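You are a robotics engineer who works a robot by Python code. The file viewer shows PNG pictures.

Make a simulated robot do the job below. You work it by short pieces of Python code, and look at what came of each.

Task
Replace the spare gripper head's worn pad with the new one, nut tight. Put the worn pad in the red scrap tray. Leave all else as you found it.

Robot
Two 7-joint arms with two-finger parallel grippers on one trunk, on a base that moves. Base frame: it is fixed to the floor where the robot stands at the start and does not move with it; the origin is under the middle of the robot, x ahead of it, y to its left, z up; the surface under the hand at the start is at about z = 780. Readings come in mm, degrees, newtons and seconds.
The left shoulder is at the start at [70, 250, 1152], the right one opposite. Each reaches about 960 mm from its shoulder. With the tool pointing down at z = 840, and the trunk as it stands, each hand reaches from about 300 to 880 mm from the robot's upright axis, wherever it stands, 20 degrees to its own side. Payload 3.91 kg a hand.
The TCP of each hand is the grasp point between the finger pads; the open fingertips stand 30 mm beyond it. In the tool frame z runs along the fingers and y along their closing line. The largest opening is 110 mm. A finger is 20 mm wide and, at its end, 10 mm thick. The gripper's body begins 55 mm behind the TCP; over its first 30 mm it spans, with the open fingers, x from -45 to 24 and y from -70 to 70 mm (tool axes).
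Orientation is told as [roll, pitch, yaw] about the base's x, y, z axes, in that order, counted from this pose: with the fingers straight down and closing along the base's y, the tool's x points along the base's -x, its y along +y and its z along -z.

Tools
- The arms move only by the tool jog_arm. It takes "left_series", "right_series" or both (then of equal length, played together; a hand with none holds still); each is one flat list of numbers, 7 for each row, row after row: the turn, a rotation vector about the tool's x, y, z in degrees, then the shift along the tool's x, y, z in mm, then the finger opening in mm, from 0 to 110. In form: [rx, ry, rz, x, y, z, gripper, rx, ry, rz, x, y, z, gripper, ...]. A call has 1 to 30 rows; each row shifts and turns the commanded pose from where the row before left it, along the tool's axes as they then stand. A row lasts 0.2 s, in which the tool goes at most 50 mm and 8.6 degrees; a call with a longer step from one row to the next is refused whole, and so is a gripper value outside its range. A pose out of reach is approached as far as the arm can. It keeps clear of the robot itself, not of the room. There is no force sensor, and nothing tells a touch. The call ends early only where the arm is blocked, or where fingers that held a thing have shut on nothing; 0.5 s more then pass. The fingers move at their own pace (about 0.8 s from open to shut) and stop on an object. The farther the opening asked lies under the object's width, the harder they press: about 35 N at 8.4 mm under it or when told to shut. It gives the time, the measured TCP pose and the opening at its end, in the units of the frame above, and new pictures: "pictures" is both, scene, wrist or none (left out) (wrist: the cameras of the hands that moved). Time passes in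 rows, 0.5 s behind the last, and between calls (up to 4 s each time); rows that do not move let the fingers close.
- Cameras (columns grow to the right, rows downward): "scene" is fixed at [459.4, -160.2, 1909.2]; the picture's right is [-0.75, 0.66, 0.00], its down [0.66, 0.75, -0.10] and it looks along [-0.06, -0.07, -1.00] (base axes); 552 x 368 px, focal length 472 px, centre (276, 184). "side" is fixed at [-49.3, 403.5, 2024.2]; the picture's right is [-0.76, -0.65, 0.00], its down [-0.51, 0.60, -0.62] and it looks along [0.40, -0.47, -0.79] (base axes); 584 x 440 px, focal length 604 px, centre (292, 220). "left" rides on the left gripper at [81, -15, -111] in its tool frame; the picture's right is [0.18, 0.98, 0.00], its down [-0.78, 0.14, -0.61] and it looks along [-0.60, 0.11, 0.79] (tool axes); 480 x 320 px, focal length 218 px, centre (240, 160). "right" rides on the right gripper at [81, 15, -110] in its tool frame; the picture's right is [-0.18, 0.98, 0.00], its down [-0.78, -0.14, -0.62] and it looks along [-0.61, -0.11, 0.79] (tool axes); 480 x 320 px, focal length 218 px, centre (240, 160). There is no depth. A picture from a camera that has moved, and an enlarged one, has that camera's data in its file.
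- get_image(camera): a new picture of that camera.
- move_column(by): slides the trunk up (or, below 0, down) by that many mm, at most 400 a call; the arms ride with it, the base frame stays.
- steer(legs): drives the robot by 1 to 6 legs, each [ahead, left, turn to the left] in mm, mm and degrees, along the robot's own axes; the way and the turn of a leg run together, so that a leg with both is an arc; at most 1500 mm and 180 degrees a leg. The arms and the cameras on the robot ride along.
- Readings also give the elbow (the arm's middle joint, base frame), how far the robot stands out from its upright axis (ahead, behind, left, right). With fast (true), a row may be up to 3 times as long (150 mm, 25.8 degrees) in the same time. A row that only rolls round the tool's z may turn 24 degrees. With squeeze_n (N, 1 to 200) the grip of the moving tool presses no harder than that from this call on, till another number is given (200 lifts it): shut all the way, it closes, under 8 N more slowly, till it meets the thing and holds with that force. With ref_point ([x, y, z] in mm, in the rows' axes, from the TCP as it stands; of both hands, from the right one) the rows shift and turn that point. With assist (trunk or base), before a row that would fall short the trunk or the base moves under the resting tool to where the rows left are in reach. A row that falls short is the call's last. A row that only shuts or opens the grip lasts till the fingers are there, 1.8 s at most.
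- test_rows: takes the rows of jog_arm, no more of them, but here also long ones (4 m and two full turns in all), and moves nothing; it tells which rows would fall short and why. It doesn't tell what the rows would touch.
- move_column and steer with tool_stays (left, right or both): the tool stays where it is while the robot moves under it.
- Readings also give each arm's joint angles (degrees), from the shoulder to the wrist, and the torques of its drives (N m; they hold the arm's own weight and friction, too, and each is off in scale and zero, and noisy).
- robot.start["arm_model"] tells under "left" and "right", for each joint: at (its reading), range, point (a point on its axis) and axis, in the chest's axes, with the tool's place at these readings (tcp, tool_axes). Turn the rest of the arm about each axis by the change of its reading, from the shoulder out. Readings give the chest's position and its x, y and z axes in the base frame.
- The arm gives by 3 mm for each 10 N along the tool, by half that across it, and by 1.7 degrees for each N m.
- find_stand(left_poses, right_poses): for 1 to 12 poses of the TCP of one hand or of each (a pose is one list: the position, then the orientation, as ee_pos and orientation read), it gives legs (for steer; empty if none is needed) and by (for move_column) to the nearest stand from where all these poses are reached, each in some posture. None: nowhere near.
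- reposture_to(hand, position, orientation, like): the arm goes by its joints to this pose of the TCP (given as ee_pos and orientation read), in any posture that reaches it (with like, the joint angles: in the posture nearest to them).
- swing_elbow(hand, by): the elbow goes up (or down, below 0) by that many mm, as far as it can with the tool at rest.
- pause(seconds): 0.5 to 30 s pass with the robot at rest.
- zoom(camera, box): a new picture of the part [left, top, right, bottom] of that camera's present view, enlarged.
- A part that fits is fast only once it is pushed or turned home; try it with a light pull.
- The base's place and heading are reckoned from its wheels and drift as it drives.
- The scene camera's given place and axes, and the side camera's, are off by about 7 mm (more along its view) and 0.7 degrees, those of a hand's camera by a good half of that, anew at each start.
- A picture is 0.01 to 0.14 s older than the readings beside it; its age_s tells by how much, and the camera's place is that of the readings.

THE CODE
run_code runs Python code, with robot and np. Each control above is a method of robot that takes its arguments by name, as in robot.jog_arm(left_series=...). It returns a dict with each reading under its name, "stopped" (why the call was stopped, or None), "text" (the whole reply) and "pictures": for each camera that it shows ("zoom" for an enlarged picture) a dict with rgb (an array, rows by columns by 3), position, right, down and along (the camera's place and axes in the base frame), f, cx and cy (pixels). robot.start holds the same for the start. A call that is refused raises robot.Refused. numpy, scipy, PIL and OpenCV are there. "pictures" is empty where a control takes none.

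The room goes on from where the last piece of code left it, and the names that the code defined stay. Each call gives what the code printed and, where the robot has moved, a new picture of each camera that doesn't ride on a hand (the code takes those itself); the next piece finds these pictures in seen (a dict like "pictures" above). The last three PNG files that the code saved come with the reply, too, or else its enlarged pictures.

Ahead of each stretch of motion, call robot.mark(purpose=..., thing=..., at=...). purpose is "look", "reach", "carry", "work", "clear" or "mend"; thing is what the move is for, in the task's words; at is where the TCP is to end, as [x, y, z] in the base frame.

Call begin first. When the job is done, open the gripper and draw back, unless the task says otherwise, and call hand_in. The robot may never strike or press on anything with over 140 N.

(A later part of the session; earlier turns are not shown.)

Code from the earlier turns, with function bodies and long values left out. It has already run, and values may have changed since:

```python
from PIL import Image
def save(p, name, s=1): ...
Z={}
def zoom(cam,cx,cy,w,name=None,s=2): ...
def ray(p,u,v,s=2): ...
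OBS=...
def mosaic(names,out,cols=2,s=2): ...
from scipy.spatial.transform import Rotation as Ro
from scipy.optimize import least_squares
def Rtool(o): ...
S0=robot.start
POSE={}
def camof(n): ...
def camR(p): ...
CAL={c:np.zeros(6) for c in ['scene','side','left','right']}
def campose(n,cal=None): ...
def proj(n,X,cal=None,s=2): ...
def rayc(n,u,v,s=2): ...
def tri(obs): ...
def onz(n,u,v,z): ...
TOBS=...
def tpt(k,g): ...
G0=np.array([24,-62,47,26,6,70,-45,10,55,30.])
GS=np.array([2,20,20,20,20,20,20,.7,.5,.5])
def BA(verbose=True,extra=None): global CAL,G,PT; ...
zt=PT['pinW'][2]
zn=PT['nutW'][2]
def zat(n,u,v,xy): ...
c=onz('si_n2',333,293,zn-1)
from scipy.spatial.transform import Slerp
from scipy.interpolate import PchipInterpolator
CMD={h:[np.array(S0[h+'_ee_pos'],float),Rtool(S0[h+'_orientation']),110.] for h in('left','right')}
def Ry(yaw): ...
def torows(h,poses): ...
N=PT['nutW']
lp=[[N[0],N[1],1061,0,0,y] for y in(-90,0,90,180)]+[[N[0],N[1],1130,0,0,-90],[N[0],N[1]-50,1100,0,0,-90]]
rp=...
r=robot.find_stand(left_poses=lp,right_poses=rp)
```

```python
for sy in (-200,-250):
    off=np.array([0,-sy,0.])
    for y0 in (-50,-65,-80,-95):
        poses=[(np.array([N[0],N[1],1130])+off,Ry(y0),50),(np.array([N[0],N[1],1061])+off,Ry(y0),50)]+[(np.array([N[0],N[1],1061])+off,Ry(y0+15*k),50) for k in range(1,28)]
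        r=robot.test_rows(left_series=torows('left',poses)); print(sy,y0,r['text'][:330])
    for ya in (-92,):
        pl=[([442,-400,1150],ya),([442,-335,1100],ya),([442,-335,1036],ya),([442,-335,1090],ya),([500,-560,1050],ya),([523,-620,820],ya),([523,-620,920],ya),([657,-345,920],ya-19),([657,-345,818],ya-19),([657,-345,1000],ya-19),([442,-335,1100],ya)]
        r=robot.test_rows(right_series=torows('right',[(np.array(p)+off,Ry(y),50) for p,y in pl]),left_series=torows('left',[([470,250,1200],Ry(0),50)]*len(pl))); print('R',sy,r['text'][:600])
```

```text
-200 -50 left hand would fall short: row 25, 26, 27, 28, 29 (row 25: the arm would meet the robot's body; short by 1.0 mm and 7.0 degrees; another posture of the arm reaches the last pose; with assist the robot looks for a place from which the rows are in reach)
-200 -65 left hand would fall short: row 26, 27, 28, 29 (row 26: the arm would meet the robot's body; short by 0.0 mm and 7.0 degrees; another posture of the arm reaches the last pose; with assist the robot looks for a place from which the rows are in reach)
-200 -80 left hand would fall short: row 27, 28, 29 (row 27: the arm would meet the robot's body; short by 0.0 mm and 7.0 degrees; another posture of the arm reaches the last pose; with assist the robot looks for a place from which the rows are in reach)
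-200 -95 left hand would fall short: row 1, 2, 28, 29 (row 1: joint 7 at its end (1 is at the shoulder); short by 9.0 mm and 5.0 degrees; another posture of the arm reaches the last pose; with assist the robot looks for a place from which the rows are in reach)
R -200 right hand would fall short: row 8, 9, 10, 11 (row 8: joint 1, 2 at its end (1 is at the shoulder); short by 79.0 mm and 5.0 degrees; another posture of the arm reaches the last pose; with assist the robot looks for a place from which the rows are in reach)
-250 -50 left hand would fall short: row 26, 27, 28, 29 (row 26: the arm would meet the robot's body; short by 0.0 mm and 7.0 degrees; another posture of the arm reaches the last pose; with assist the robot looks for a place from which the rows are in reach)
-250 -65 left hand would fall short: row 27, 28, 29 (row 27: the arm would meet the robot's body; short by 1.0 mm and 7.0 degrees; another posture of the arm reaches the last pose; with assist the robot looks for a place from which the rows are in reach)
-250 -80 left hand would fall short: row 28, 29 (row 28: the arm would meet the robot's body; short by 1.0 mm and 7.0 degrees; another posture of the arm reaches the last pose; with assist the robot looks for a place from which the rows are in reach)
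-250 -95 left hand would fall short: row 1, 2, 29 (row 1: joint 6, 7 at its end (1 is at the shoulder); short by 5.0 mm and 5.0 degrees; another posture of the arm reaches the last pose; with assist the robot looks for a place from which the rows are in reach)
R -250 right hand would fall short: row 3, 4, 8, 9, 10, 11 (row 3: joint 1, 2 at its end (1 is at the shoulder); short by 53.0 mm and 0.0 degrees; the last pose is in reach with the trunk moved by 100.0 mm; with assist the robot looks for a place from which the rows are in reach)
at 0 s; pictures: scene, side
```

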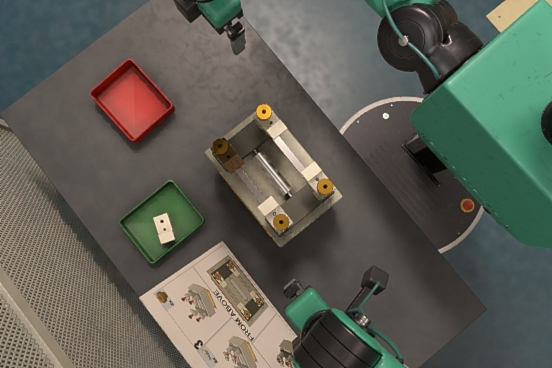

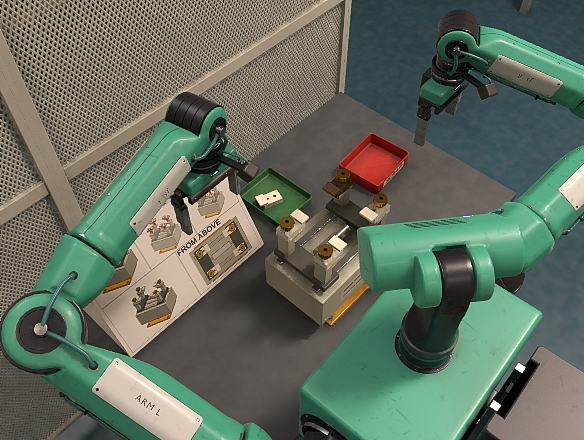

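```python
AM=S0['arm_model']
def fk(h,q,S=None,allp=False):
    m=AM[h]; R=np.eye(3); t=np.zeros(3); pts=[]
    for i in range(7):
        a=np.array(m['axis'][i]);a=a/np.linalg.norm(a);p=np.array(m['point'][i])
        pts.append(R@p+t)
        Ri=Ro.from_rotvec(a*np.radians(q[i]-m['at'][i])).as_matrix()
        t=R@(p-Ri@p)+t; R=R@Ri
    P=R@np.array(m['tcp'])+t; T=R@np.array(m['tool_axes']).T
    S=S or S0; C=np.array(S['chest axes']).T; c=np.array(S['chest position'])
    if allp: return C@P+c,C@T,[C@p+c for p in pts]
    return C@P+c,C@T
def ik(h,P,R,q0,S=None,w=0.02):
    lo,hi=np.array(AM[h]['range']).T
    def f(q):
        p,r=fk(h,q,S); return np.concatenate([p-P,300*Ro.from_matrix(r@R.T).as_rotvec(),w*(q-q0)*np.array([1,1,1,1,1,1,0.05])])
    s=least_squares(f,np.clip(q0,lo+.01,hi-.01),bounds=(lo,hi)); return s.x,np.linalg.norm(s.fun[:6])
print(fk('right',S0['right_joint angles']))
for sy in(-200,-230):
    off=np.array([0,-sy,0.])
    ya=-92
    pl=[([442,-335,1120],ya),([442,-335,1036],ya),([442,-335,1090],ya),([500,-560,1050],ya),([523,-620,820],ya),([523,-620,920],ya),([657,-345,920],ya-19),([657,-345,818],ya-19),([657,-345,1000],ya-19),([442,-335,1100],ya)]
    r=robot.test_rows(left_series=torows('left',[((np.array(p)+off)*[1,-1,1],Ry(-y),50) for p,y in pl])); print('mirror',sy,r['text'][:500])
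    q=np.array([100,55,-70,115,-50,90,-42.])
    for p,y in pl:
        q,e=ik('right',np.array(p)+off,Ry(y),q); print(p,q.round(0),round(e,2),fk('right',q,allp=True)[2][3].round(0))
    q=np.array(S0['left_joint angles'])
    for p,y in [([442,-346,1130],-60),([442,-346,1061],-60)]:
        q,e=ik('left',np.array(p)+off,Ry(y),q); print('L',p,q.round(0),round(e,2),fk('left',q,allp=True)[2][3].round(0))
q1,e=ik('right',np.array([442,-335+200,1120]),Ry(-92),np.array([100,55,-70,115,-50,90,-42.]))
q0=np.array(S0['right_joint angles'])
for t in np.linspace(0,1,9):
    p,R=fk('right',q0+(q1-q0)*t); print(p,R[:,2])
```

```text
(array([ 314.25, -480.48, 1189.77]), array([[-1., -0.,  0.],
       [-0.,  1., -0.],
       [-0., -0., -1.]]))
mirror -200 every row is in reach
[442, -335, 1120] [105.  40. -81. 120. -70. 100.  -5.] 0.0 [ 377. -492. 1238.]
[442, -335, 1036] [ 98.  41. -86. 124. -80.  94.  -5.] 0.0 [ 380. -499. 1195.]
[442, -335, 1090] [102.  41. -82. 122. -74.  98.  -5.] 0.0 [ 378. -495. 1223.]
[500, -560, 1050] [ 99.  68. -87. 114. -82.  99. -41.] 0.0 [ 236. -613. 1180.]
[523, -620, 820] [ 79.  69. -98. 104. -99.  73. -51.] 0.0 [ 228. -616. 1119.]
[523, -620, 920] [ 87.  72. -93. 108. -93.  85. -52.] 0.0 [ 215. -623. 1145.]
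[657, -345, 920] [ 88.  30. -93.  84. -92.  86. -15.] 0.01 [ 425. -433. 1136.]
[657, -345, 818] [ 80.  29. -96.  81. -97.  78. -16.] 0.0 [ 425. -423. 1087.]
[657, -345, 1000] [ 93.  30. -90.  84. -87.  92. -15.] 0.0 [ 425. -433. 1174.]
[442, -335, 1100] [102.  41. -81. 121. -73.  99.  -5.] 0.0 [ 379. -494. 1224.]
L [442, -346, 1130] [ 111.   -1.  -86.   91.  -69.   93. -147.] 0.0 [ 443.  224. 1296.]
L [442, -346, 1061] [ 106.   -1.  -91.   94.  -74.   88. -145.] 0.0 [ 455.  224. 1261.]
mirror -230 every row is in reach
[442, -335, 1120] [105.  36. -81. 118. -70.  99.  -3.] 0.0 [ 394. -467. 1245.]
[442, -335, 1036] [ 98.  37. -87. 123. -80.  93.  -2.] 0.0 [ 399. -472. 1201.]
[442, -335, 1090] [103.  36. -83. 120. -74.  97.  -2.] 0.0 [ 396. -469. 1229.]
[500, -560, 1050] [ 99.  65. -88. 115. -82.  98. -37.] 0.0 [ 255. -603. 1184.]
[523, -620, 820] [ 80.  67. -99. 106. -99.  74. -47.] 0.0 [ 244. -608. 1118.]
[523, -620, 920] [ 88.  69. -94. 110. -93.  85. -47.] 0.0 [ 231. -616. 1146.]
[657, -345, 920] [ 88.  27. -93.  83. -91.  86. -13.] 0.01 [ 436. -411. 1138.]
[657, -345, 818] [ 80.  25. -97.  79. -97.  78. -14.] 0.0 [ 435. -401. 1088.]
[657, -345, 1000] [ 94.  27. -90.  83. -87.  92. -13.] 0.0 [ 435. -412. 1176.]
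[442, -335, 1100] [103.  36. -81. 120. -73.  99.  -2.] 0.0 [ 397. -468. 1228.]
L [442, -346, 1130] [ 111.    3.  -86.   95.  -69.   93. -147.] 0.0 [ 444.  254. 1294.]
L [442, -346, 1061] [ 106.    3.  -91.   99.  -75.   88. -145.] 0.0 [ 456.  254. 1260.]
[ 314.25 -480.48 1189.77] [ 0. -0. -1.]
[ 339.25 -464.39 1159.59] [ 0.01  0.12 -0.99]
[ 367.96 -434.3  1136.8 ] [ 0.01  0.21 -0.98]
[ 396.2  -392.56 1122.62] [-0.01  0.27 -0.96]
[ 420.08 -342.39 1116.38] [-0.03  0.29 -0.96]
[ 436.81 -287.56 1115.94] [-0.06  0.27 -0.96]
[ 445.26 -232.15 1118.27] [-0.06  0.21 -0.98]
[ 446.2  -180.12 1120.36] [-0.05  0.12 -0.99]
[ 442. -135. 1120.] [-0.  0. -1.]
at 0 s; pictures: scene, side
```

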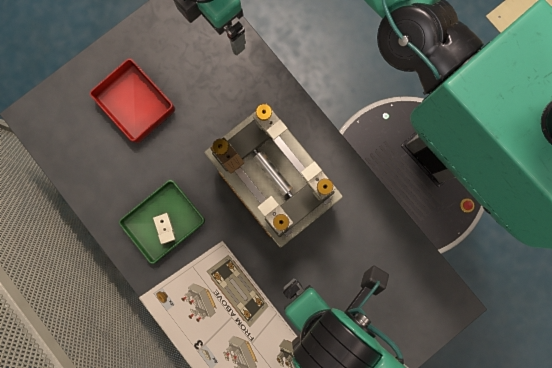

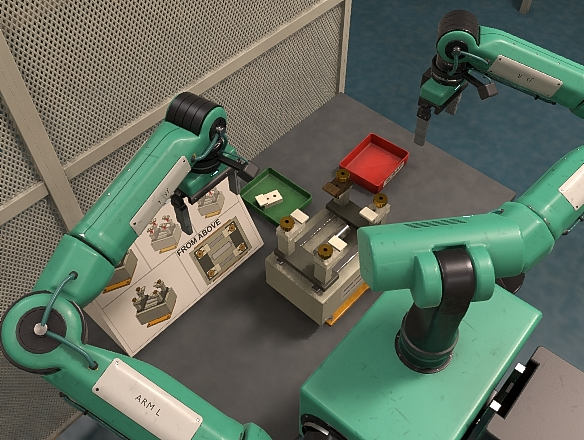

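```python
zoom('scene',180,268,110,'sc_sheet')
zoom('scene',375,282,92,'sc_cam')
zoom('left',130,85,110,'l0_sheet')
```

```text
at 0 s; pictures: sc_sheet.png, sc_cam.png, l0_sheet.png
```

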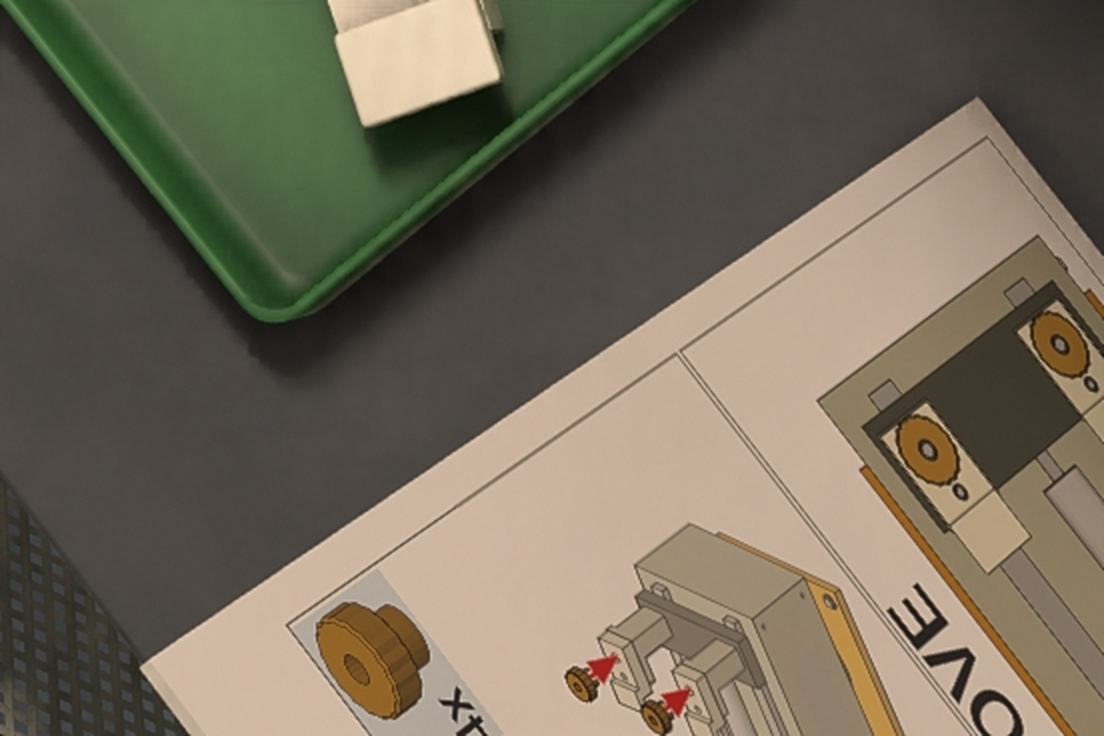

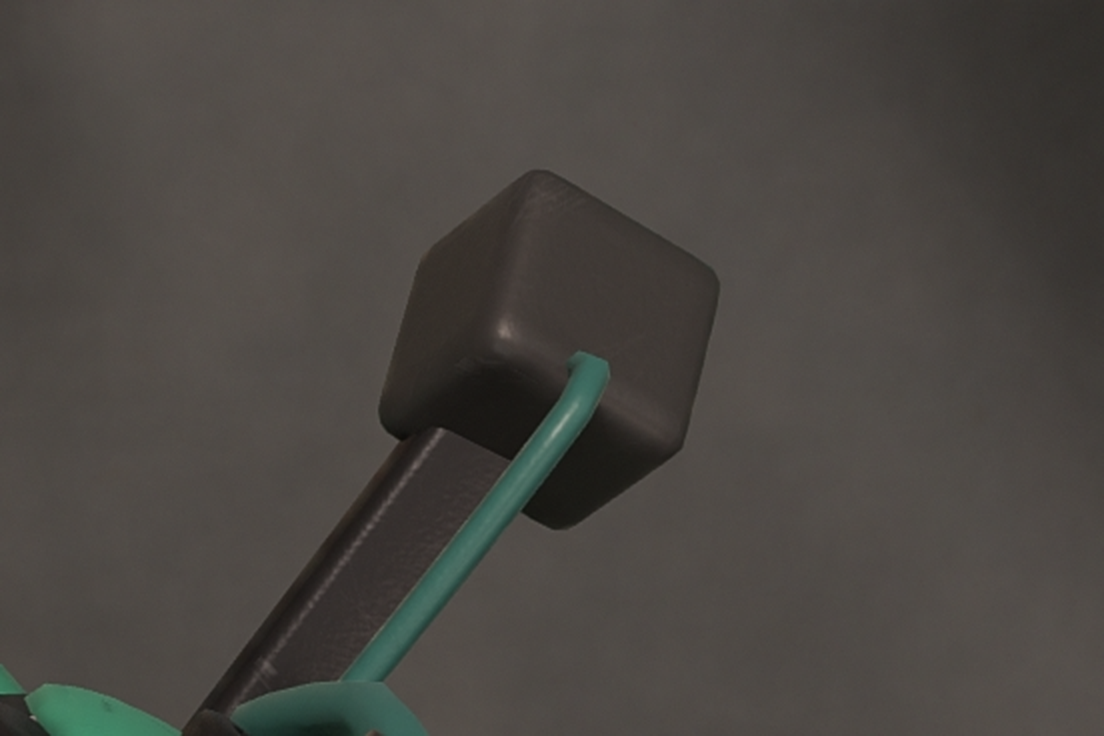

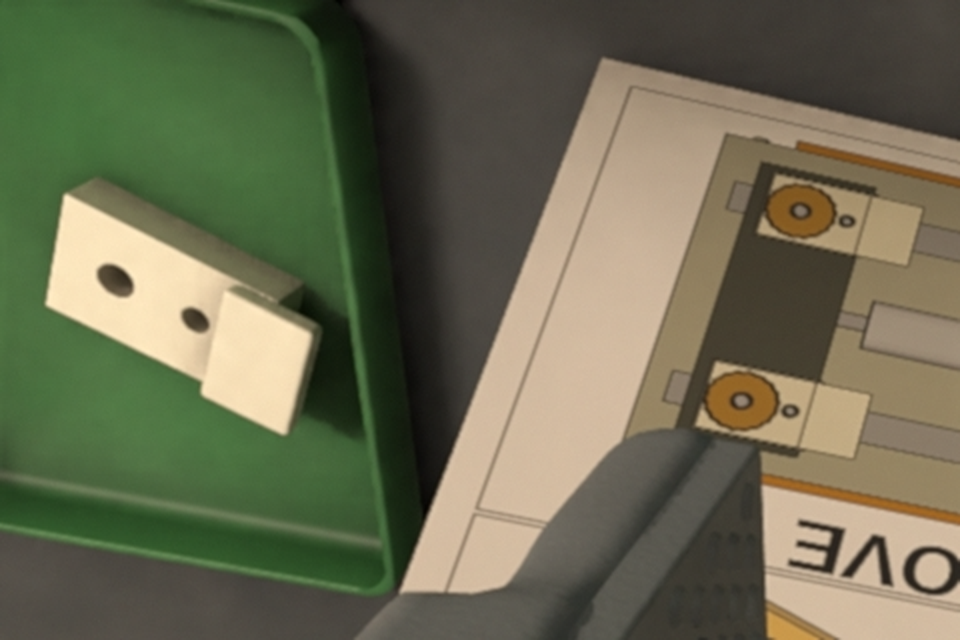

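```python
OBS['shA']=[('sc_sheet',1061,344),('l0_sheet',801,211),('si_new',153,800)]
OBS['shB']=[('sc_sheet',928,451),('l0_sheet',741,401)]
OBS['shE0']=[('sc_sheet',977,96),('l0_sheet',602,57)]
OBS['shM']=[('sc_sheet',679,352),('l0_sheet',476,512),('si_new',236,480)]
for k in('shA','shB','shE0','shM'): print(k,tri(OBS[k]))
OBS['shA']=OBS['shA'][:2]; OBS['shB'].append(('si_new',153,800))
for k in('shA','shB'): print(k,tri(OBS[k]))
BA()
a,b,c=PT['shE0'],PT['shM'],PT['shN2']; n=np.cross(b-a,c-a); n/=np.linalg.norm(n)
o,d=rayc('sc_sheet',139,664); top=o+d*((a-o)@n)/(d@n); print('sheet top corner',top,n)
Lp=np.array(S0['left_ee_pos']);LR=Rtool(S0['left_orientation'])
for uv in[(538,168),(719,280),(682,447),(560,530),(378,412),(505,335)]: print((onz('sc_cam',*uv,1325)-Lp)@LR)
```

```text
shA (array([ 587.68, -155.78,  897.31]), [12.08, 19.18, 19.27])
shB (array([ 627.11, -169.71,  867.56]), [0.21, 0.21])
shE0 (array([ 578.17, -225.85,  785.52]), [0.04, 0.04])
shM (array([ 647.46, -218.96,  905.61]), [0.02, 0.08, 0.08])
shA (array([ 596.98, -168.54,  816.04]), [0.08, 0.08])
shB (array([ 627.32, -169.78,  866.64]), [0.23, 0.33, 0.19])
cost 16.92731027197111 214
[('rightt++', 'r0_f2', [-0.6, -3.2]), ('leftt+-', 'l0_f1', [1.2, 3.4]), ('leftt--', 'l0_f1', [-0.9, 4.2]), ('leftt++', 'l0_f2', [-3.6, 0.1])]
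scene [-1.21  3.27 -0.09  0.03 -0.27 -0.24]
side [ 2.22  4.19 -2.53 -0.18 -0.16 -0.08]
left [-3.07  2.73  4.46 -0.21  0.08 -0.35]
right [-3.7   1.13  2.68  0.01 -0.08  0.49]
[ 23.38 -64.29  46.17  25.34   5.59  71.56 -48.63   9.65  55.98  29.96]
nutW [ 441.81 -345.99 1044.04] [0.46 0.43 0.84]
nutB [ 337.73 -342.23 1044.  ] [0.41 0.33 0.82]
nutC [ 448.33 -165.92 1043.93] [0.46 0.43 0.85]
nutD [ 344.4  -162.08 1043.95] [0.44 0.37 0.86]
pinW [ 442.44 -325.98 1020.94] [0.49 0.47 1.  ]
pinB [ 338.45 -322.19 1020.9 ] [0.46 0.44 0.99]
newH1 [ 654.3  -352.42  800.01] [1.18 0.84 1.88]
newH2 [ 661.53 -333.74  800.38] [1.17 0.82 1.87]
newC1 [ 664.42 -372.4   800.06] [1.21 0.87 1.91]
newC2 [ 632.82 -359.73  800.88] [1.14 0.83 1.84]
newC2b [ 633.11 -359.92  785.44] [1.18 0.86 1.91]
newC3b [ 652.4  -310.99  785.19] [1.18 0.82 1.9 ]
lab1 [ 458.76 -669.36  813.83] [1.52 2.18 3.14]
lab2 [ 455.56 -569.55  792.47] [1.27 1.43 2.45]
lab3 [ 455.57 -569.24  814.93] [1.22 1.39 2.34]
shN2 [631.   -66.69 866.71] [1.41 0.91 2.21]
shA [ 596.98 -168.65  815.65] [1.12 0.74 3.21]
shB [ 627.35 -169.77  866.37] [0.95 0.69 1.58]
shE0 [ 578.19 -225.94  785.21] [1.14 0.83 3.16]
shM [ 647.46 -219.03  905.44] [0.9  0.69 1.5 ]
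sheet top corner [ 729.26 -231.41 1048.78] [-0.87  0.03  0.5 ]
[  98.77  -29.2  -121.05]
[ 105.08   -8.8  -121.08]
[  91.      1.07 -121.1 ]
[  76.12   -0.91 -121.1 ]
[  70.11  -21.72 -121.06]
[  84.99  -18.98 -121.07]
at 0 s; pictures: none, as the robot has not moved
```

```python
robot.mark(purpose='reach',thing='nut of the worn pad',at=[442,-346,1062])
r=robot.steer(legs=[[0,-210,0]]); print(r['text']); S=r
_zoom=zoom
def zoom(cam,cx,cy,w,name=None,s=2):
    p=_zoom(cam,cx,cy,w,name,s)
    if name: POSE[name]=S
    return p
def snap(cam,name,s=2):
    p=robot.get_image(camera=cam)['pictures'][cam]; Z[name]=p; POSE[name]=S; save(p,name+'.png',s); return p
OLD=set(Z)
for n in OLD: POSE[n]=S0
snap('left','l1'); snap('right','r1')
```

```text
time: 1.8
left_ee_pos: [498.8, -230.0, 1205.1]
left_orientation: [-0.1, 0.1, 0.2]
left_finger_gap: 109.9
left_joint angles: [115.3, 15.5, -84.3, 92.9, -64.6, 100.4, -99.0]
left_joint torques: [20.93, -1.07, 7.84, -4.67, -0.12, -0.06, 0.28]
left_elbow: [421.1, 124.9, 1320.9]
right_ee_pos: [317.8, -692.5, 1187.7]
right_orientation: [-0.1, 0.1, 0.2]
right_finger_gap: 109.9
right_joint angles: [43.5, 108.5, -12.7, 122.7, -60.1, 108.3, -151.6]
right_joint torques: [2.65, 12.67, 8.46, -4.36, 0.04, 0.18, 0.16]
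right_elbow: [-0.1, -845.6, 1253.2]
trunk travel left (down, up): [-587.0, 353.0]
robot x, y, heading: [-3.0, -216.4, 0.1]
stands out: [546.0, 290.0, 405.0, 712.0]
chest position: [3.2, -214.3, 1151.2]
chest axes: [[1.0, 0.0017, -0.0027], [-0.0017, 1.0, -0.0007], [0.0027, 0.0007, 1.0]]
at 2 s; pictures: scene, side, l1.png, r1.png
```

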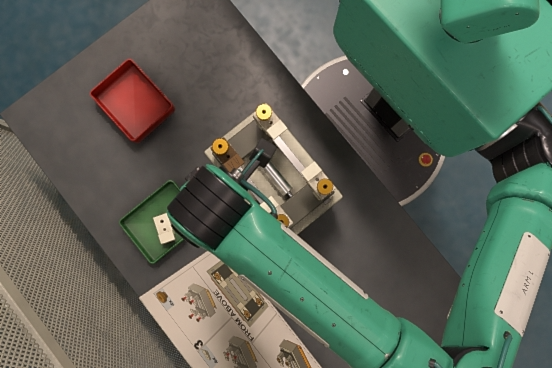

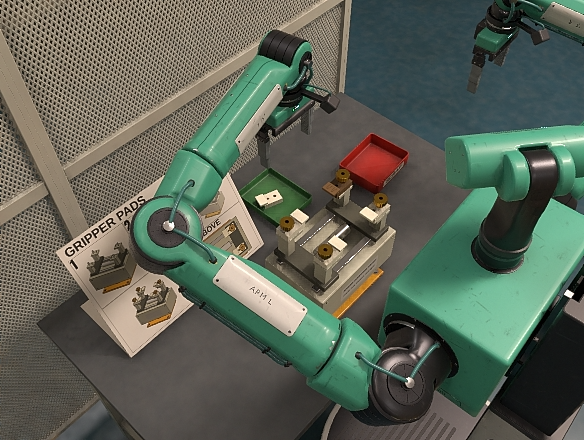

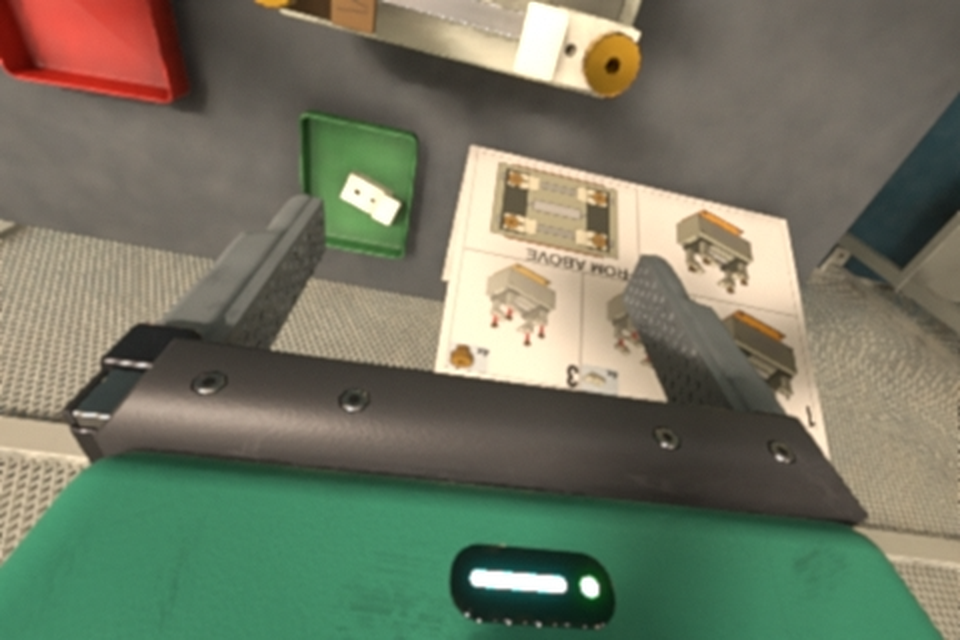

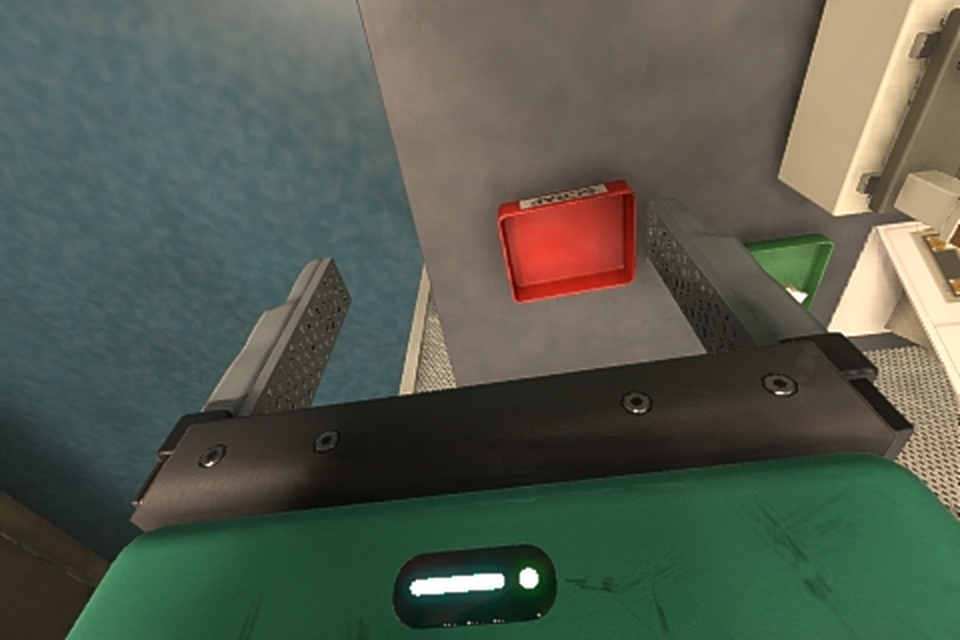

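```python
from PIL import ImageDraw
def zoomat(cam,X,w,name,ref,s=2):
    u,v=proj(ref,X,s=1); return zoom(cam,u,v,w,name,s)
def overlay(n,pts,out=None,s=2,segs=(),col=(0,255,255)):
    p=Z[n]; im=Image.fromarray(p['rgb']).resize((p['rgb'].shape[1]*s,p['rgb'].shape[0]*s),Image.LANCZOS); d=ImageDraw.Draw(im)
    for X in pts:
        u,v=proj(n,X,s=s); d.line([u-6,v,u+6,v],fill=col); d.line([u,v-6,u,v+6],fill=col)
    for sg in segs:
        d.line([tuple(proj(n,X,s=s)) for X in sg],fill=col)
    im.save((out or n)+'.png')
zoomat('left',PT['nutC']+[0,-10,0],80,'l1_c','l1'); zoomat('left',PT['newH2'],80,'l1_new','l1')
zoom('side',288,128,97,'si_lf1')
print(proj('l1_c',PT['nutC']),[ (k,proj('l1_new',PT[k])) for k in('newH1','newH2','newC1','newC2')])
print([(k,proj('si_lf1',np.array(S['left_ee_pos'])+Rtool(S['left_orientation'])@tpt(k,G))) for k in('s+a','s+b','s-b','s-a','f-','f+','t--','t+-')])
```

```text
[585.47 343.87] [('newH1', array([389.9 , 269.66])), ('newH2', array([480.6 , 320.22])), ('newC1', array([290.04, 299.03])), ('newC2', array([354.09, 161.51]))]
[('s+a', array([500.  , 471.76])), ('s+b', array([590.86, 397.6 ])), ('s-b', array([805.33, 222.55])), ('s-a', array([890.85, 152.75])), ('f-', array([245.66, 551.82])), ('f+', array([301.06, 585.6 ])), ('t--', array([760.56, 469.52])), ('t+-', array([849.98, 521.52]))]
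at 2 s; pictures: l1_c.png, l1_new.png, si_lf1.png
```

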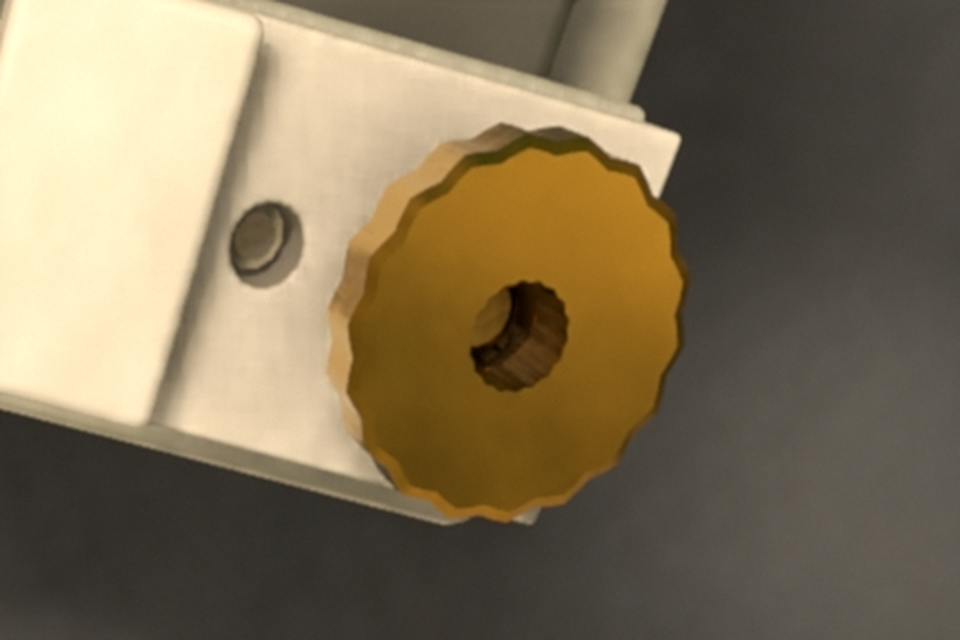

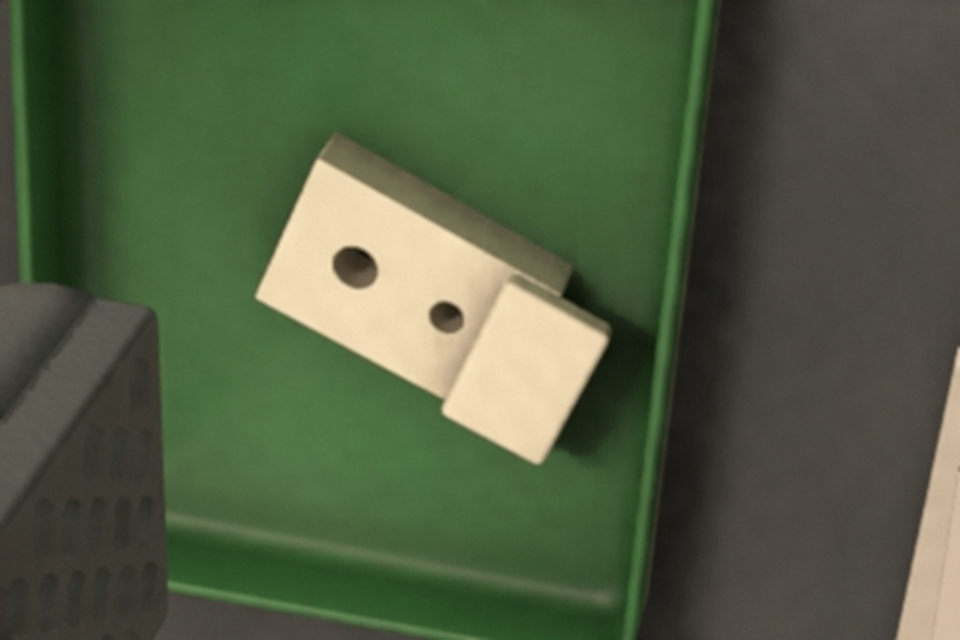

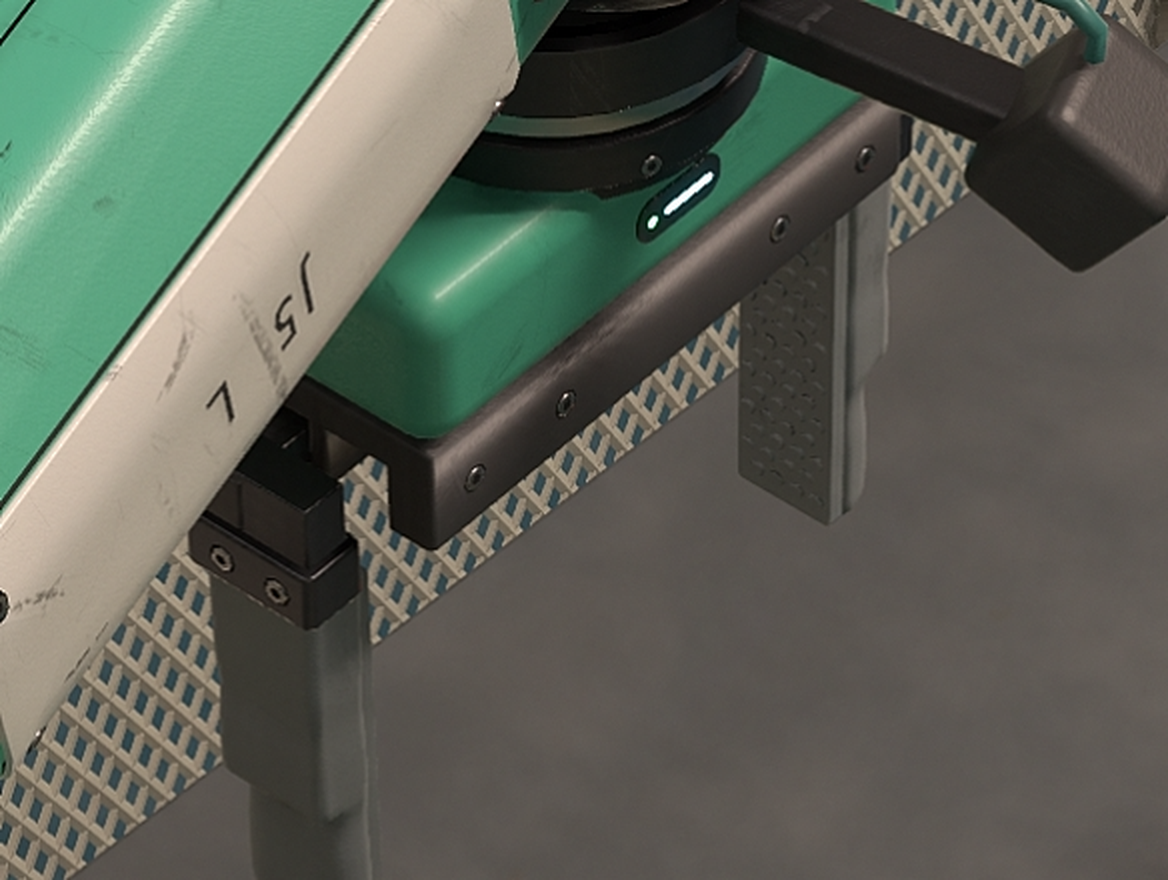

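```python
def camtool(n):
    h=camof(n);S_=POSE[n];R=Rtool(S_[h+'_orientation']); return (np.array(Z[n]['position'])-S_[h+'_ee_pos'])@R, R.T@camR(Z[n])
for n in('L0','l1','R0','r1'):
    t,R=camtool(n); print(n,t,Ro.from_matrix(R).as_rotvec(degrees=True))
CT={}
for h,ns in(('left',('L0','l1')),('right',('R0','r1'))):
    CT[h]=(np.mean([camtool(n)[0] for n in ns],0),Ro.from_matrix([camtool(n)[1] for n in ns]).mean().as_matrix())
DR=np.zeros(3); PN={}
def key(h,S_): return (h,round(S_['time'],1))
def handpose(h,S_,dr=None,pn=None):
    dr=DR if dr is None else dr; pn=PN if pn is None else pn
    p=np.array(S_[h+'_ee_pos'],float);R=Rtool(S_[h+'_orientation'])
    if S_['time']>0.5:
        Rz=Ro.from_euler('z',dr[2],degrees=True).as_matrix(); c=np.array([0,-210,0.])
        p=Rz@(p-c)+c+[dr[0],dr[1],0]; R=Rz@R
    e=pn.get(key(h,S_))
    if e is not None: p=p+e[:3]; R=Ro.from_rotvec(e[3:],degrees=True).as_matrix()@R
    return p,R
def campose(n,cal=None,dr=None,pn=None):
    cal=cal or CAL; p=Z[n]; c=camof(n); d=cal[c]
    if c in('scene','side'): o=np.array(p['position'],float);R=camR(p)
    else:
        hp,hR=handpose(c,POSE[n],dr,pn); o=hp+hR@CT[c][0]; R=hR@CT[c][1]
    return o+R@d[:3], R@Ro.from_rotvec(np.radians(d[3:])).as_matrix()
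def pj(n,oR,X,s=2):
    q=(np.asarray(X)-oR[0])@oR[1]; p=Z[n]
    return s*np.stack([p['cx']+p['f']*q[...,0]/q[...,2],p['cy']+p['f']*q[...,1]/q[...,2]],-1)
def tptg(k,g,gap):
    X=tpt(k,g)
    if k[0] in 'ft': X[1]-=np.sign(X[1])*(109.9-gap)/2
    return X
def BA(verbose=True,show=None):
    global CAL,PT,G,DR,PN
    keys=list(OBS); cams=list(CAL)
    pk=sorted({key(camof(n),POSE[n]) for k in keys for n,_,_ in OBS[k] if camof(n) in('left','right')}|{key(h,POSE[n]) for h,_,n,_,_ in TOBS})
    ims={n for k in keys for n,_,_ in OBS[k]}|{t[2] for t in TOBS}
    x0=np.concatenate([np.concatenate([CAL[c] for c in cams]),G,DR]+[PN.get(k,np.zeros(6)) for k in pk]+[PT[k] if k in PT else tri(OBS[k])[0] for k in keys])
    o=37+6*len(pk)
    def unpack(x): return {c:x[6*i:6*i+6] for i,c in enumerate(cams)},x[24:34],x[34:37],{k:x[37+6*i:43+6*i] for i,k in enumerate(pk)},{k:x[o+3*i:o+3+3*i] for i,k in enumerate(keys)}
    def res(x,lab=None):
        cal,g,dr,pn,P=unpack(x); r=[]; cache={}; cp={}
        for n in ims:
            kk=(camof(n),POSE[n]['time'] if camof(n) in('left','right') else 0)
            if kk not in cache: cache[kk]=campose(n,cal,dr,pn)
            cp[n]=cache[kk]
        for c in cams: r+=list(cal[c]/(np.array([5,5,9,.5,.5,.5]) if c in('scene','side') else np.array([3,3,4,.3,.3,.3])))
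        r+=list((g-G0)/GS)+list(dr/[6,6,.5])
        for k in pk: r+=list(pn[k]/[.6,.6,.6,.1,.1,.1])
        for k in keys:
            for n,u,v in OBS[k]:
                e=pj(n,cp[n],P[k])-[u,v]; r+=list(e/1.5)
                if lab is not None: lab.append((k,n,e))
        hc={}
        for h,k,n,u,v in TOBS:
            kk=key(h,POSE[n])
            if kk not in hc: hc[kk]=handpose(h,POSE[n],dr,pn)
            p,R=hc[kk]; e=pj(n,cp[n],p+R@tptg(k,g,POSE[n][h+'_finger_gap']))-[u,v]; r+=list(e/(3 if k[0]=='t' else 1.5))
            if lab is not None: lab.append((h+k,n,e))
        zs=[P[k][2] for k in('nutW','nutB','nutC','nutD')]; r+=list((np.array(zs)-np.mean(zs))/0.15)
        return np.array(r)
    s=least_squares(res,x0,loss='soft_l1',f_scale=2,max_nfev=25); CAL,G,DR,PN,P=unpack(s.x); PT.update(P)
    C=np.linalg.inv(s.jac.T@s.jac); sd=np.sqrt(np.diag(C))
    if verbose:
        lab=[];res(s.x,lab)
        print('cost',s.cost,len(s.fun)); print([(k,n,e.round(1).tolist()) for k,n,e in lab if np.abs(e).max()>3])
        for i,c in enumerate(cams): print(c,CAL[c],sd[6*i:6*i+6])
        print(G,'drift',DR)
        for k in pk[-6:]: print(k,PN[k])
        for i,k in enumerate(keys):
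            if show is None or k in show: print(k,PT[k],sd[o+3*i:o+3+3*i])
GS[8]=1.0
OBS['nutC'].append(('l1_c',519,336)); OBS['pinC']=[('l1_c',266,245),('sc_n2',209,475)]
for k,uv in dict(newH1=(355,267),newH2=(447,317),newC1=(256,297),newC2=(319,158),newC2b=(335,133),newC3b=(574,266)).items(): OBS[k].append(('l1_new',*uv))
for k,uv in {'s+a':(476,477),'s+b':(567,404),'s-b':(781,228),'s-a':(866,158),'f-':(221,557),'f+':(276,591),'t--':(739,472),'t+-':(829,525)}.items(): TOBS.append(('left',k,'si_lf1',*uv))
import time;t0=time.time();BA();print(time.time()-t0)
```

```text
L0 [  81.52  -13.65 -110.68] [-31.64 -26.2   76.76]
l1 [  78.95  -15.62 -110.64] [-31.46 -26.42  76.69]
R0 [  80.36   15.14 -110.62] [-27.84 -33.27  96.19]
r1 [  81.35   13.39 -112.08] [-27.58 -33.07  96.29]
cost 20.49730075215028 269
[('rightt--', 'si_rf', [-0.3, -3.6]), ('leftt--', 'l0_f1', [-0.9, 3.9])]
scene [-1.27  2.81  0.19  0.01 -0.27 -0.25] [1.65 1.76 1.61 0.12 0.12 0.09]
side [ 2.71  3.65 -2.38 -0.21 -0.18 -0.06] [1.81 2.27 2.22 0.11 0.09 0.08]
left [-1.75  1.72  3.85 -0.26  0.13 -0.29] [0.15 0.48 0.63 0.13 0.08 0.06]
right [-2.79  0.92  3.54 -0.1  -0.03  0.51] [0.16 0.49 0.63 0.14 0.09 0.06]
[ 23.48 -64.23  46.1   25.31   5.59  71.44 -48.49   9.66  56.06  30.08] drift [2.18 2.7  0.02]
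('left', 0.0) [-0.04 -0.05  0.12  0.09  0.05 -0.  ]
('left', 1.8) [ 0.02  0.12 -0.18 -0.02 -0.01 -0.03]
('right', 0.0) [ 0.02 -0.02 -0.05 -0.04 -0.04 -0.  ]
nutW [ 441.81 -346.06 1043.82] [0.65 0.61 0.86]
nutB [ 337.76 -342.26 1043.83] [0.63 0.55 0.85]
nutC [ 448.41 -165.98 1043.8 ] [0.68 0.58 0.85]
nutD [ 344.42 -162.18 1043.81] [0.68 0.57 0.86]
pinW [ 442.46 -326.06 1020.69] [0.68 0.64 1.03]
pinB [ 338.47 -322.27 1020.65] [0.67 0.62 1.04]
newH1 [ 654.39 -352.49  799.65] [1.24 0.94 1.72]
newH2 [ 661.61 -333.78  799.96] [1.25 0.93 1.73]
newC1 [ 664.53 -372.39  799.77] [1.26 0.97 1.75]
newC2 [ 633.03 -359.86  800.14] [1.21 0.93 1.7 ]
newC2b [ 633.27 -359.93  784.92] [1.24 0.95 1.76]
newC3b [ 652.4  -310.94  784.89] [1.26 0.92 1.77]
lab1 [ 459.   -669.69  812.98] [1.42 1.93 2.78]
lab2 [ 455.8  -569.73  791.8 ] [1.23 1.32 2.2 ]
lab3 [ 455.77 -569.41  814.28] [1.2  1.28 2.1 ]
shN2 [631.25 -66.62 866.33] [1.39 0.95 1.96]
shA [ 597.14 -168.6   815.19] [1.25 0.87 2.46]
shB [ 627.4  -169.83  866.21] [1.13 0.82 1.53]
shE0 [ 578.28 -225.93  784.67] [1.23 0.94 2.45]
shM [ 647.53 -219.05  905.22] [1.08 0.82 1.43]
pinC [ 447.77 -185.97 1020.77] [0.71 0.61 1.76]
3.4491984844207764
at 2 s; pictures: none, as the robot has not moved
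```

```python
print([Z[n]['position'] for n in('L0','l1','R0','r1')])
CMD['left']=[handpose('left',S)[0],Ry(0.1),110.]
CMD['right']=[handpose('right',S)[0],Ry(0.1),110.]
def path(h,wps,vmax=42,wmax=8.0,n=None,ramp=2.0):
    """wps: (pos, R, gap); smooth path through them, eased at both ends"""
    P=[CMD[h][0]]+[np.array(w[0],float) for w in wps]; Rs=[CMD[h][1]]+[w[1] for w in wps]; g=[CMD[h][2]]+[w[2] for w in wps]
    seg=[max(np.linalg.norm(P[i+1]-P[i])/vmax,np.degrees(Ro.from_matrix(Rs[i].T@Rs[i+1]).magnitude())/wmax,1e-3) for i in range(len(wps))]
    s=np.r_[0,np.cumsum(seg)]; fp=PchipInterpolator(s,np.array(P)); fr=Slerp(s,Ro.from_matrix(Rs))
    k=n or int(np.ceil(s[-1]+ramp/2))
    while True:
        t=np.arange(k)+.5; v=np.minimum(1,np.minimum(t+.25,k-t+.25)/ramp); u=np.minimum(np.cumsum(v)/v.sum()*s[-1],s[-1])
        poses=[(fp(x),fr(x).as_matrix(),float(np.interp(x,s,g))) for x in u]
        rows=np.array(torows(h,poses)).reshape(-1,7)
        if n or (np.linalg.norm(rows[:,:3],axis=1).max()<=min(8.5,wmax*1.1) and np.linalg.norm(rows[:,3:6],axis=1).max()<=min(49,vmax*1.15)): return poses
        k+=1
LOG=[]
def go(left=None,right=None,**kw):
    global S
    a={}
    if left: a['left_series']=torows('left',left)
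    if right: a['right_series']=torows('right',right)
    r=robot.jog_arm(**a,**kw); S=r
    for h,ps in(('left',left),('right',right)):
        if ps:
            CMD[h]=[np.array(ps[-1][0],float),ps[-1][1],ps[-1][2]]
            p,R=handpose(h,r); print(h,'t',r['time'],'world',p,'err',p-CMD[h][0],'ori',r[h+'_orientation'],'gap',r[h+'_finger_gap'],'\n   q',r[h+'_joint angles'],'tq',r[h+'_joint torques'],'chest',r['chest position'])
    LOG.append((r,{h:[np.copy(x) for x in CMD[h]] for h in CMD}))
    if r['stopped']: print('STOPPED',r['stopped']); print(r['text'])
    return r
N=PT['nutW'].copy()
ps=path('left',[([N[0],N[1],1095],Ry(-68),48)])
print(len(ps),robot.test_rows(left_series=torows('left',ps))['text'])
robot.mark(purpose='reach',thing='nut of the worn pad',at=[442,-346,1062])
r=go(left=ps); print(r['text'])
snap('left','l2'); zoomat('left',N+[0,5,-10],100,'l2_n','l2'); print(proj('l2_n',N),proj('l2_n',PT['pinW']))
zoomat('side',N+[0,0,50],110,'si_2','si_full')
```

```text
[array([ 419.3,  -34.2, 1314.6]), array([ 420.1, -245.7, 1315.9]), array([ 237.8, -468.7, 1298.5]), array([ 236.6, -679.2, 1299.9])]
10 every row is in reach
left t 4.2 world [ 441.22 -350.18 1095.1 ] err [-0.6  -4.11  0.1 ] ori [-0.1, -0.1, -68.0] gap 47.9 
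   q [103.3, 0.2, -83.2, 95.3, -76.2, 95.2, -151.5] tq [20.83, 0.52, 8.94, -3.45, -0.06, 0.06, 0.17] chest [2.1, -217.5, 1151.5]
time: 4.2
left_ee_pos: [439.0, -353.0, 1095.1]
left_orientation: [-0.1, -0.1, -68.0]
left_finger_gap: 47.9
left_joint angles: [103.3, 0.2, -83.2, 95.3, -76.2, 95.2, -151.5]
left_joint torques: [20.83, 0.52, 8.94, -3.45, -0.06, 0.06, 0.17]
left_elbow: [456.8, 17.7, 1246.6]
right_ee_pos: [317.3, -696.6, 1188.7]
right_orientation: [0.1, 0.1, 0.2]
right_finger_gap: 109.9
right_joint angles: [43.8, 108.5, -13.0, 122.7, -60.1, 108.2, -151.6]
right_joint torques: [2.31, 12.22, 8.37, -3.94, 0.13, 0.19, 0.12]
right_elbow: [-1.9, -845.7, 1255.7]
left joints allow a turn about the tool's z of: [20.0, -360.0]
trunk travel left (down, up): [-587.0, 353.0]
robot x, y, heading: [-3.0, -216.4, 0.1]
stands out: [529.0, 290.0, 308.0, 715.0]
chest position: [2.1, -217.5, 1151.5]
chest axes: [[1.0, 0.0017, -0.0027], [-0.0017, 1.0, 0.002], [0.0027, -0.002, 1.0]]
[449.52 417.88] [579.3  121.36]
at 4 s; pictures: scene, side, l2.png, l2_n.png, si_2.png
```

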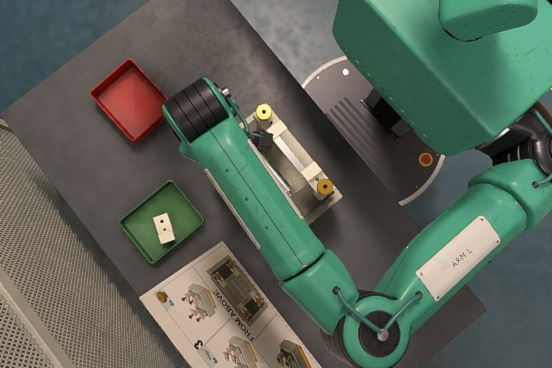

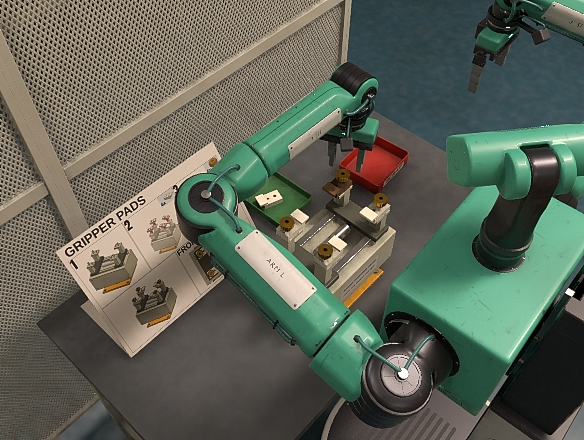

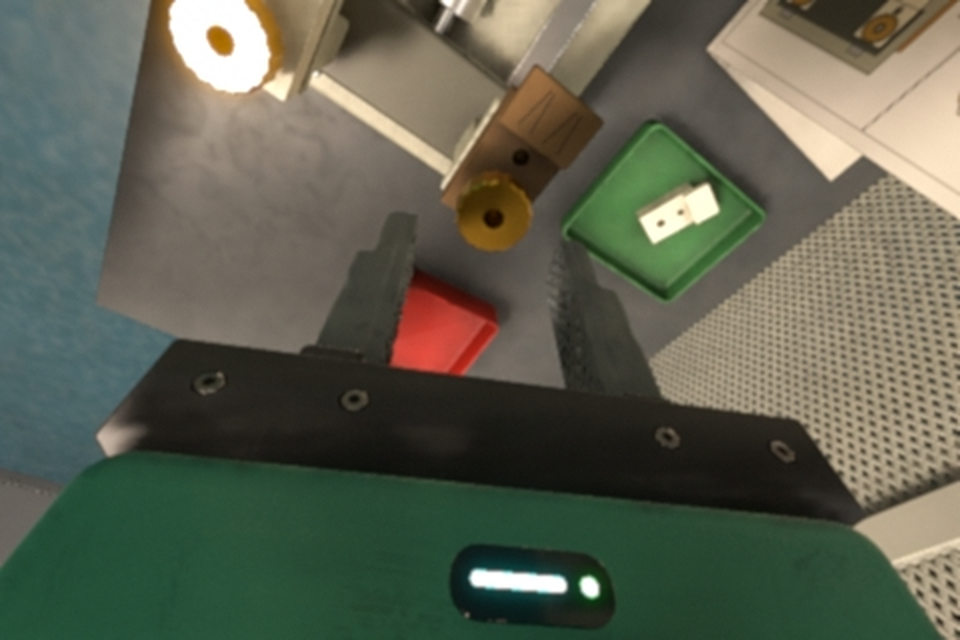

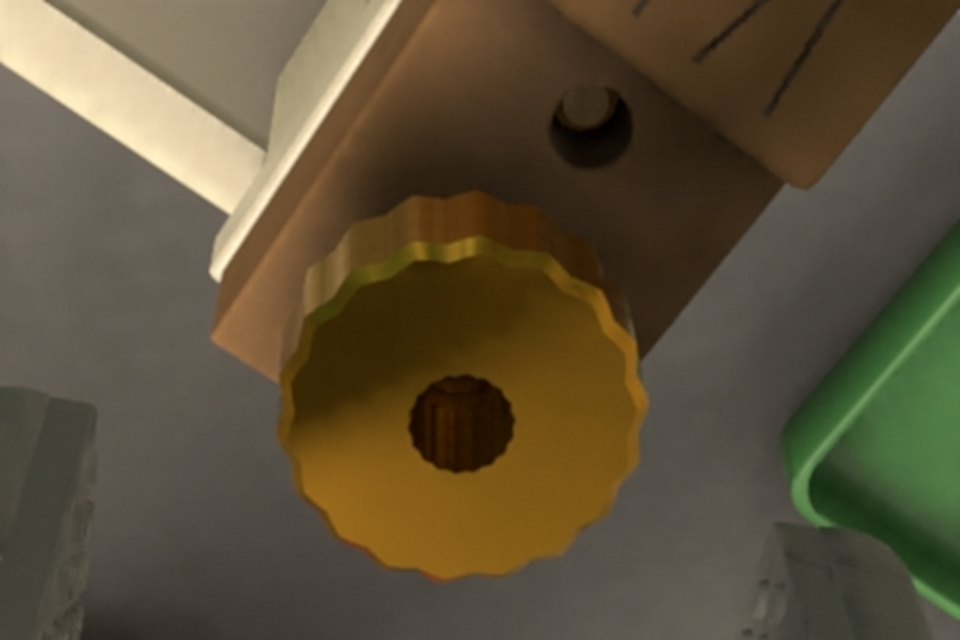

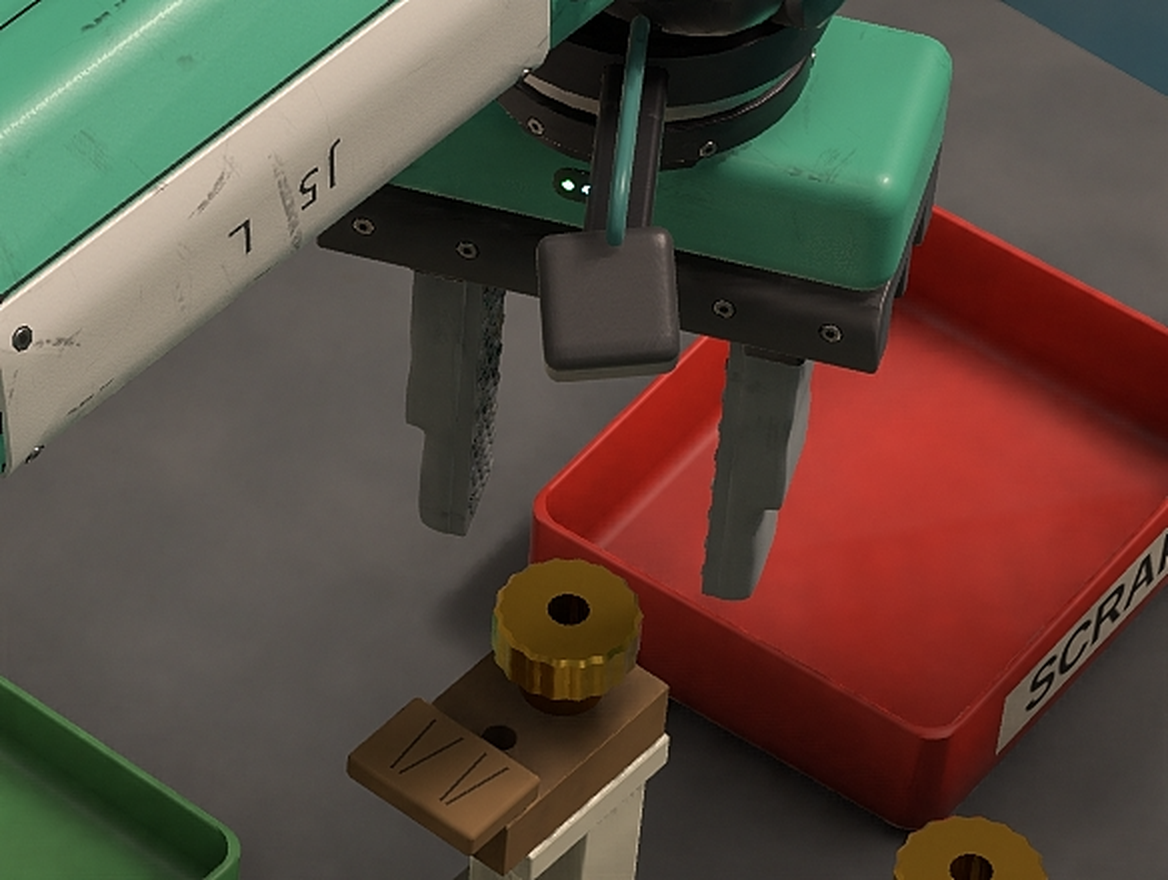

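```python
zoomat('left',PT['newH2'],80,'l2_new','l2'); zoomat('left',PT['nutB'],80,'l2_b','l2')
print([(k,proj('l2_new',PT[k])) for k in('newH1','newH2','newC1','newC2')],proj('l2_b',PT['nutB']))
zoom('left',245,150,150,'l2_f')
```

```text
[('newH1', array([361.93, 386.22])), ('newH2', array([479.41, 320.24])), ('newC1', array([316.68, 505.53])), ('newC2', array([238.31, 358.16]))] [480.22 242.02]
at 4 s; pictures: l2_new.png, l2_b.png, l2_f.png
```

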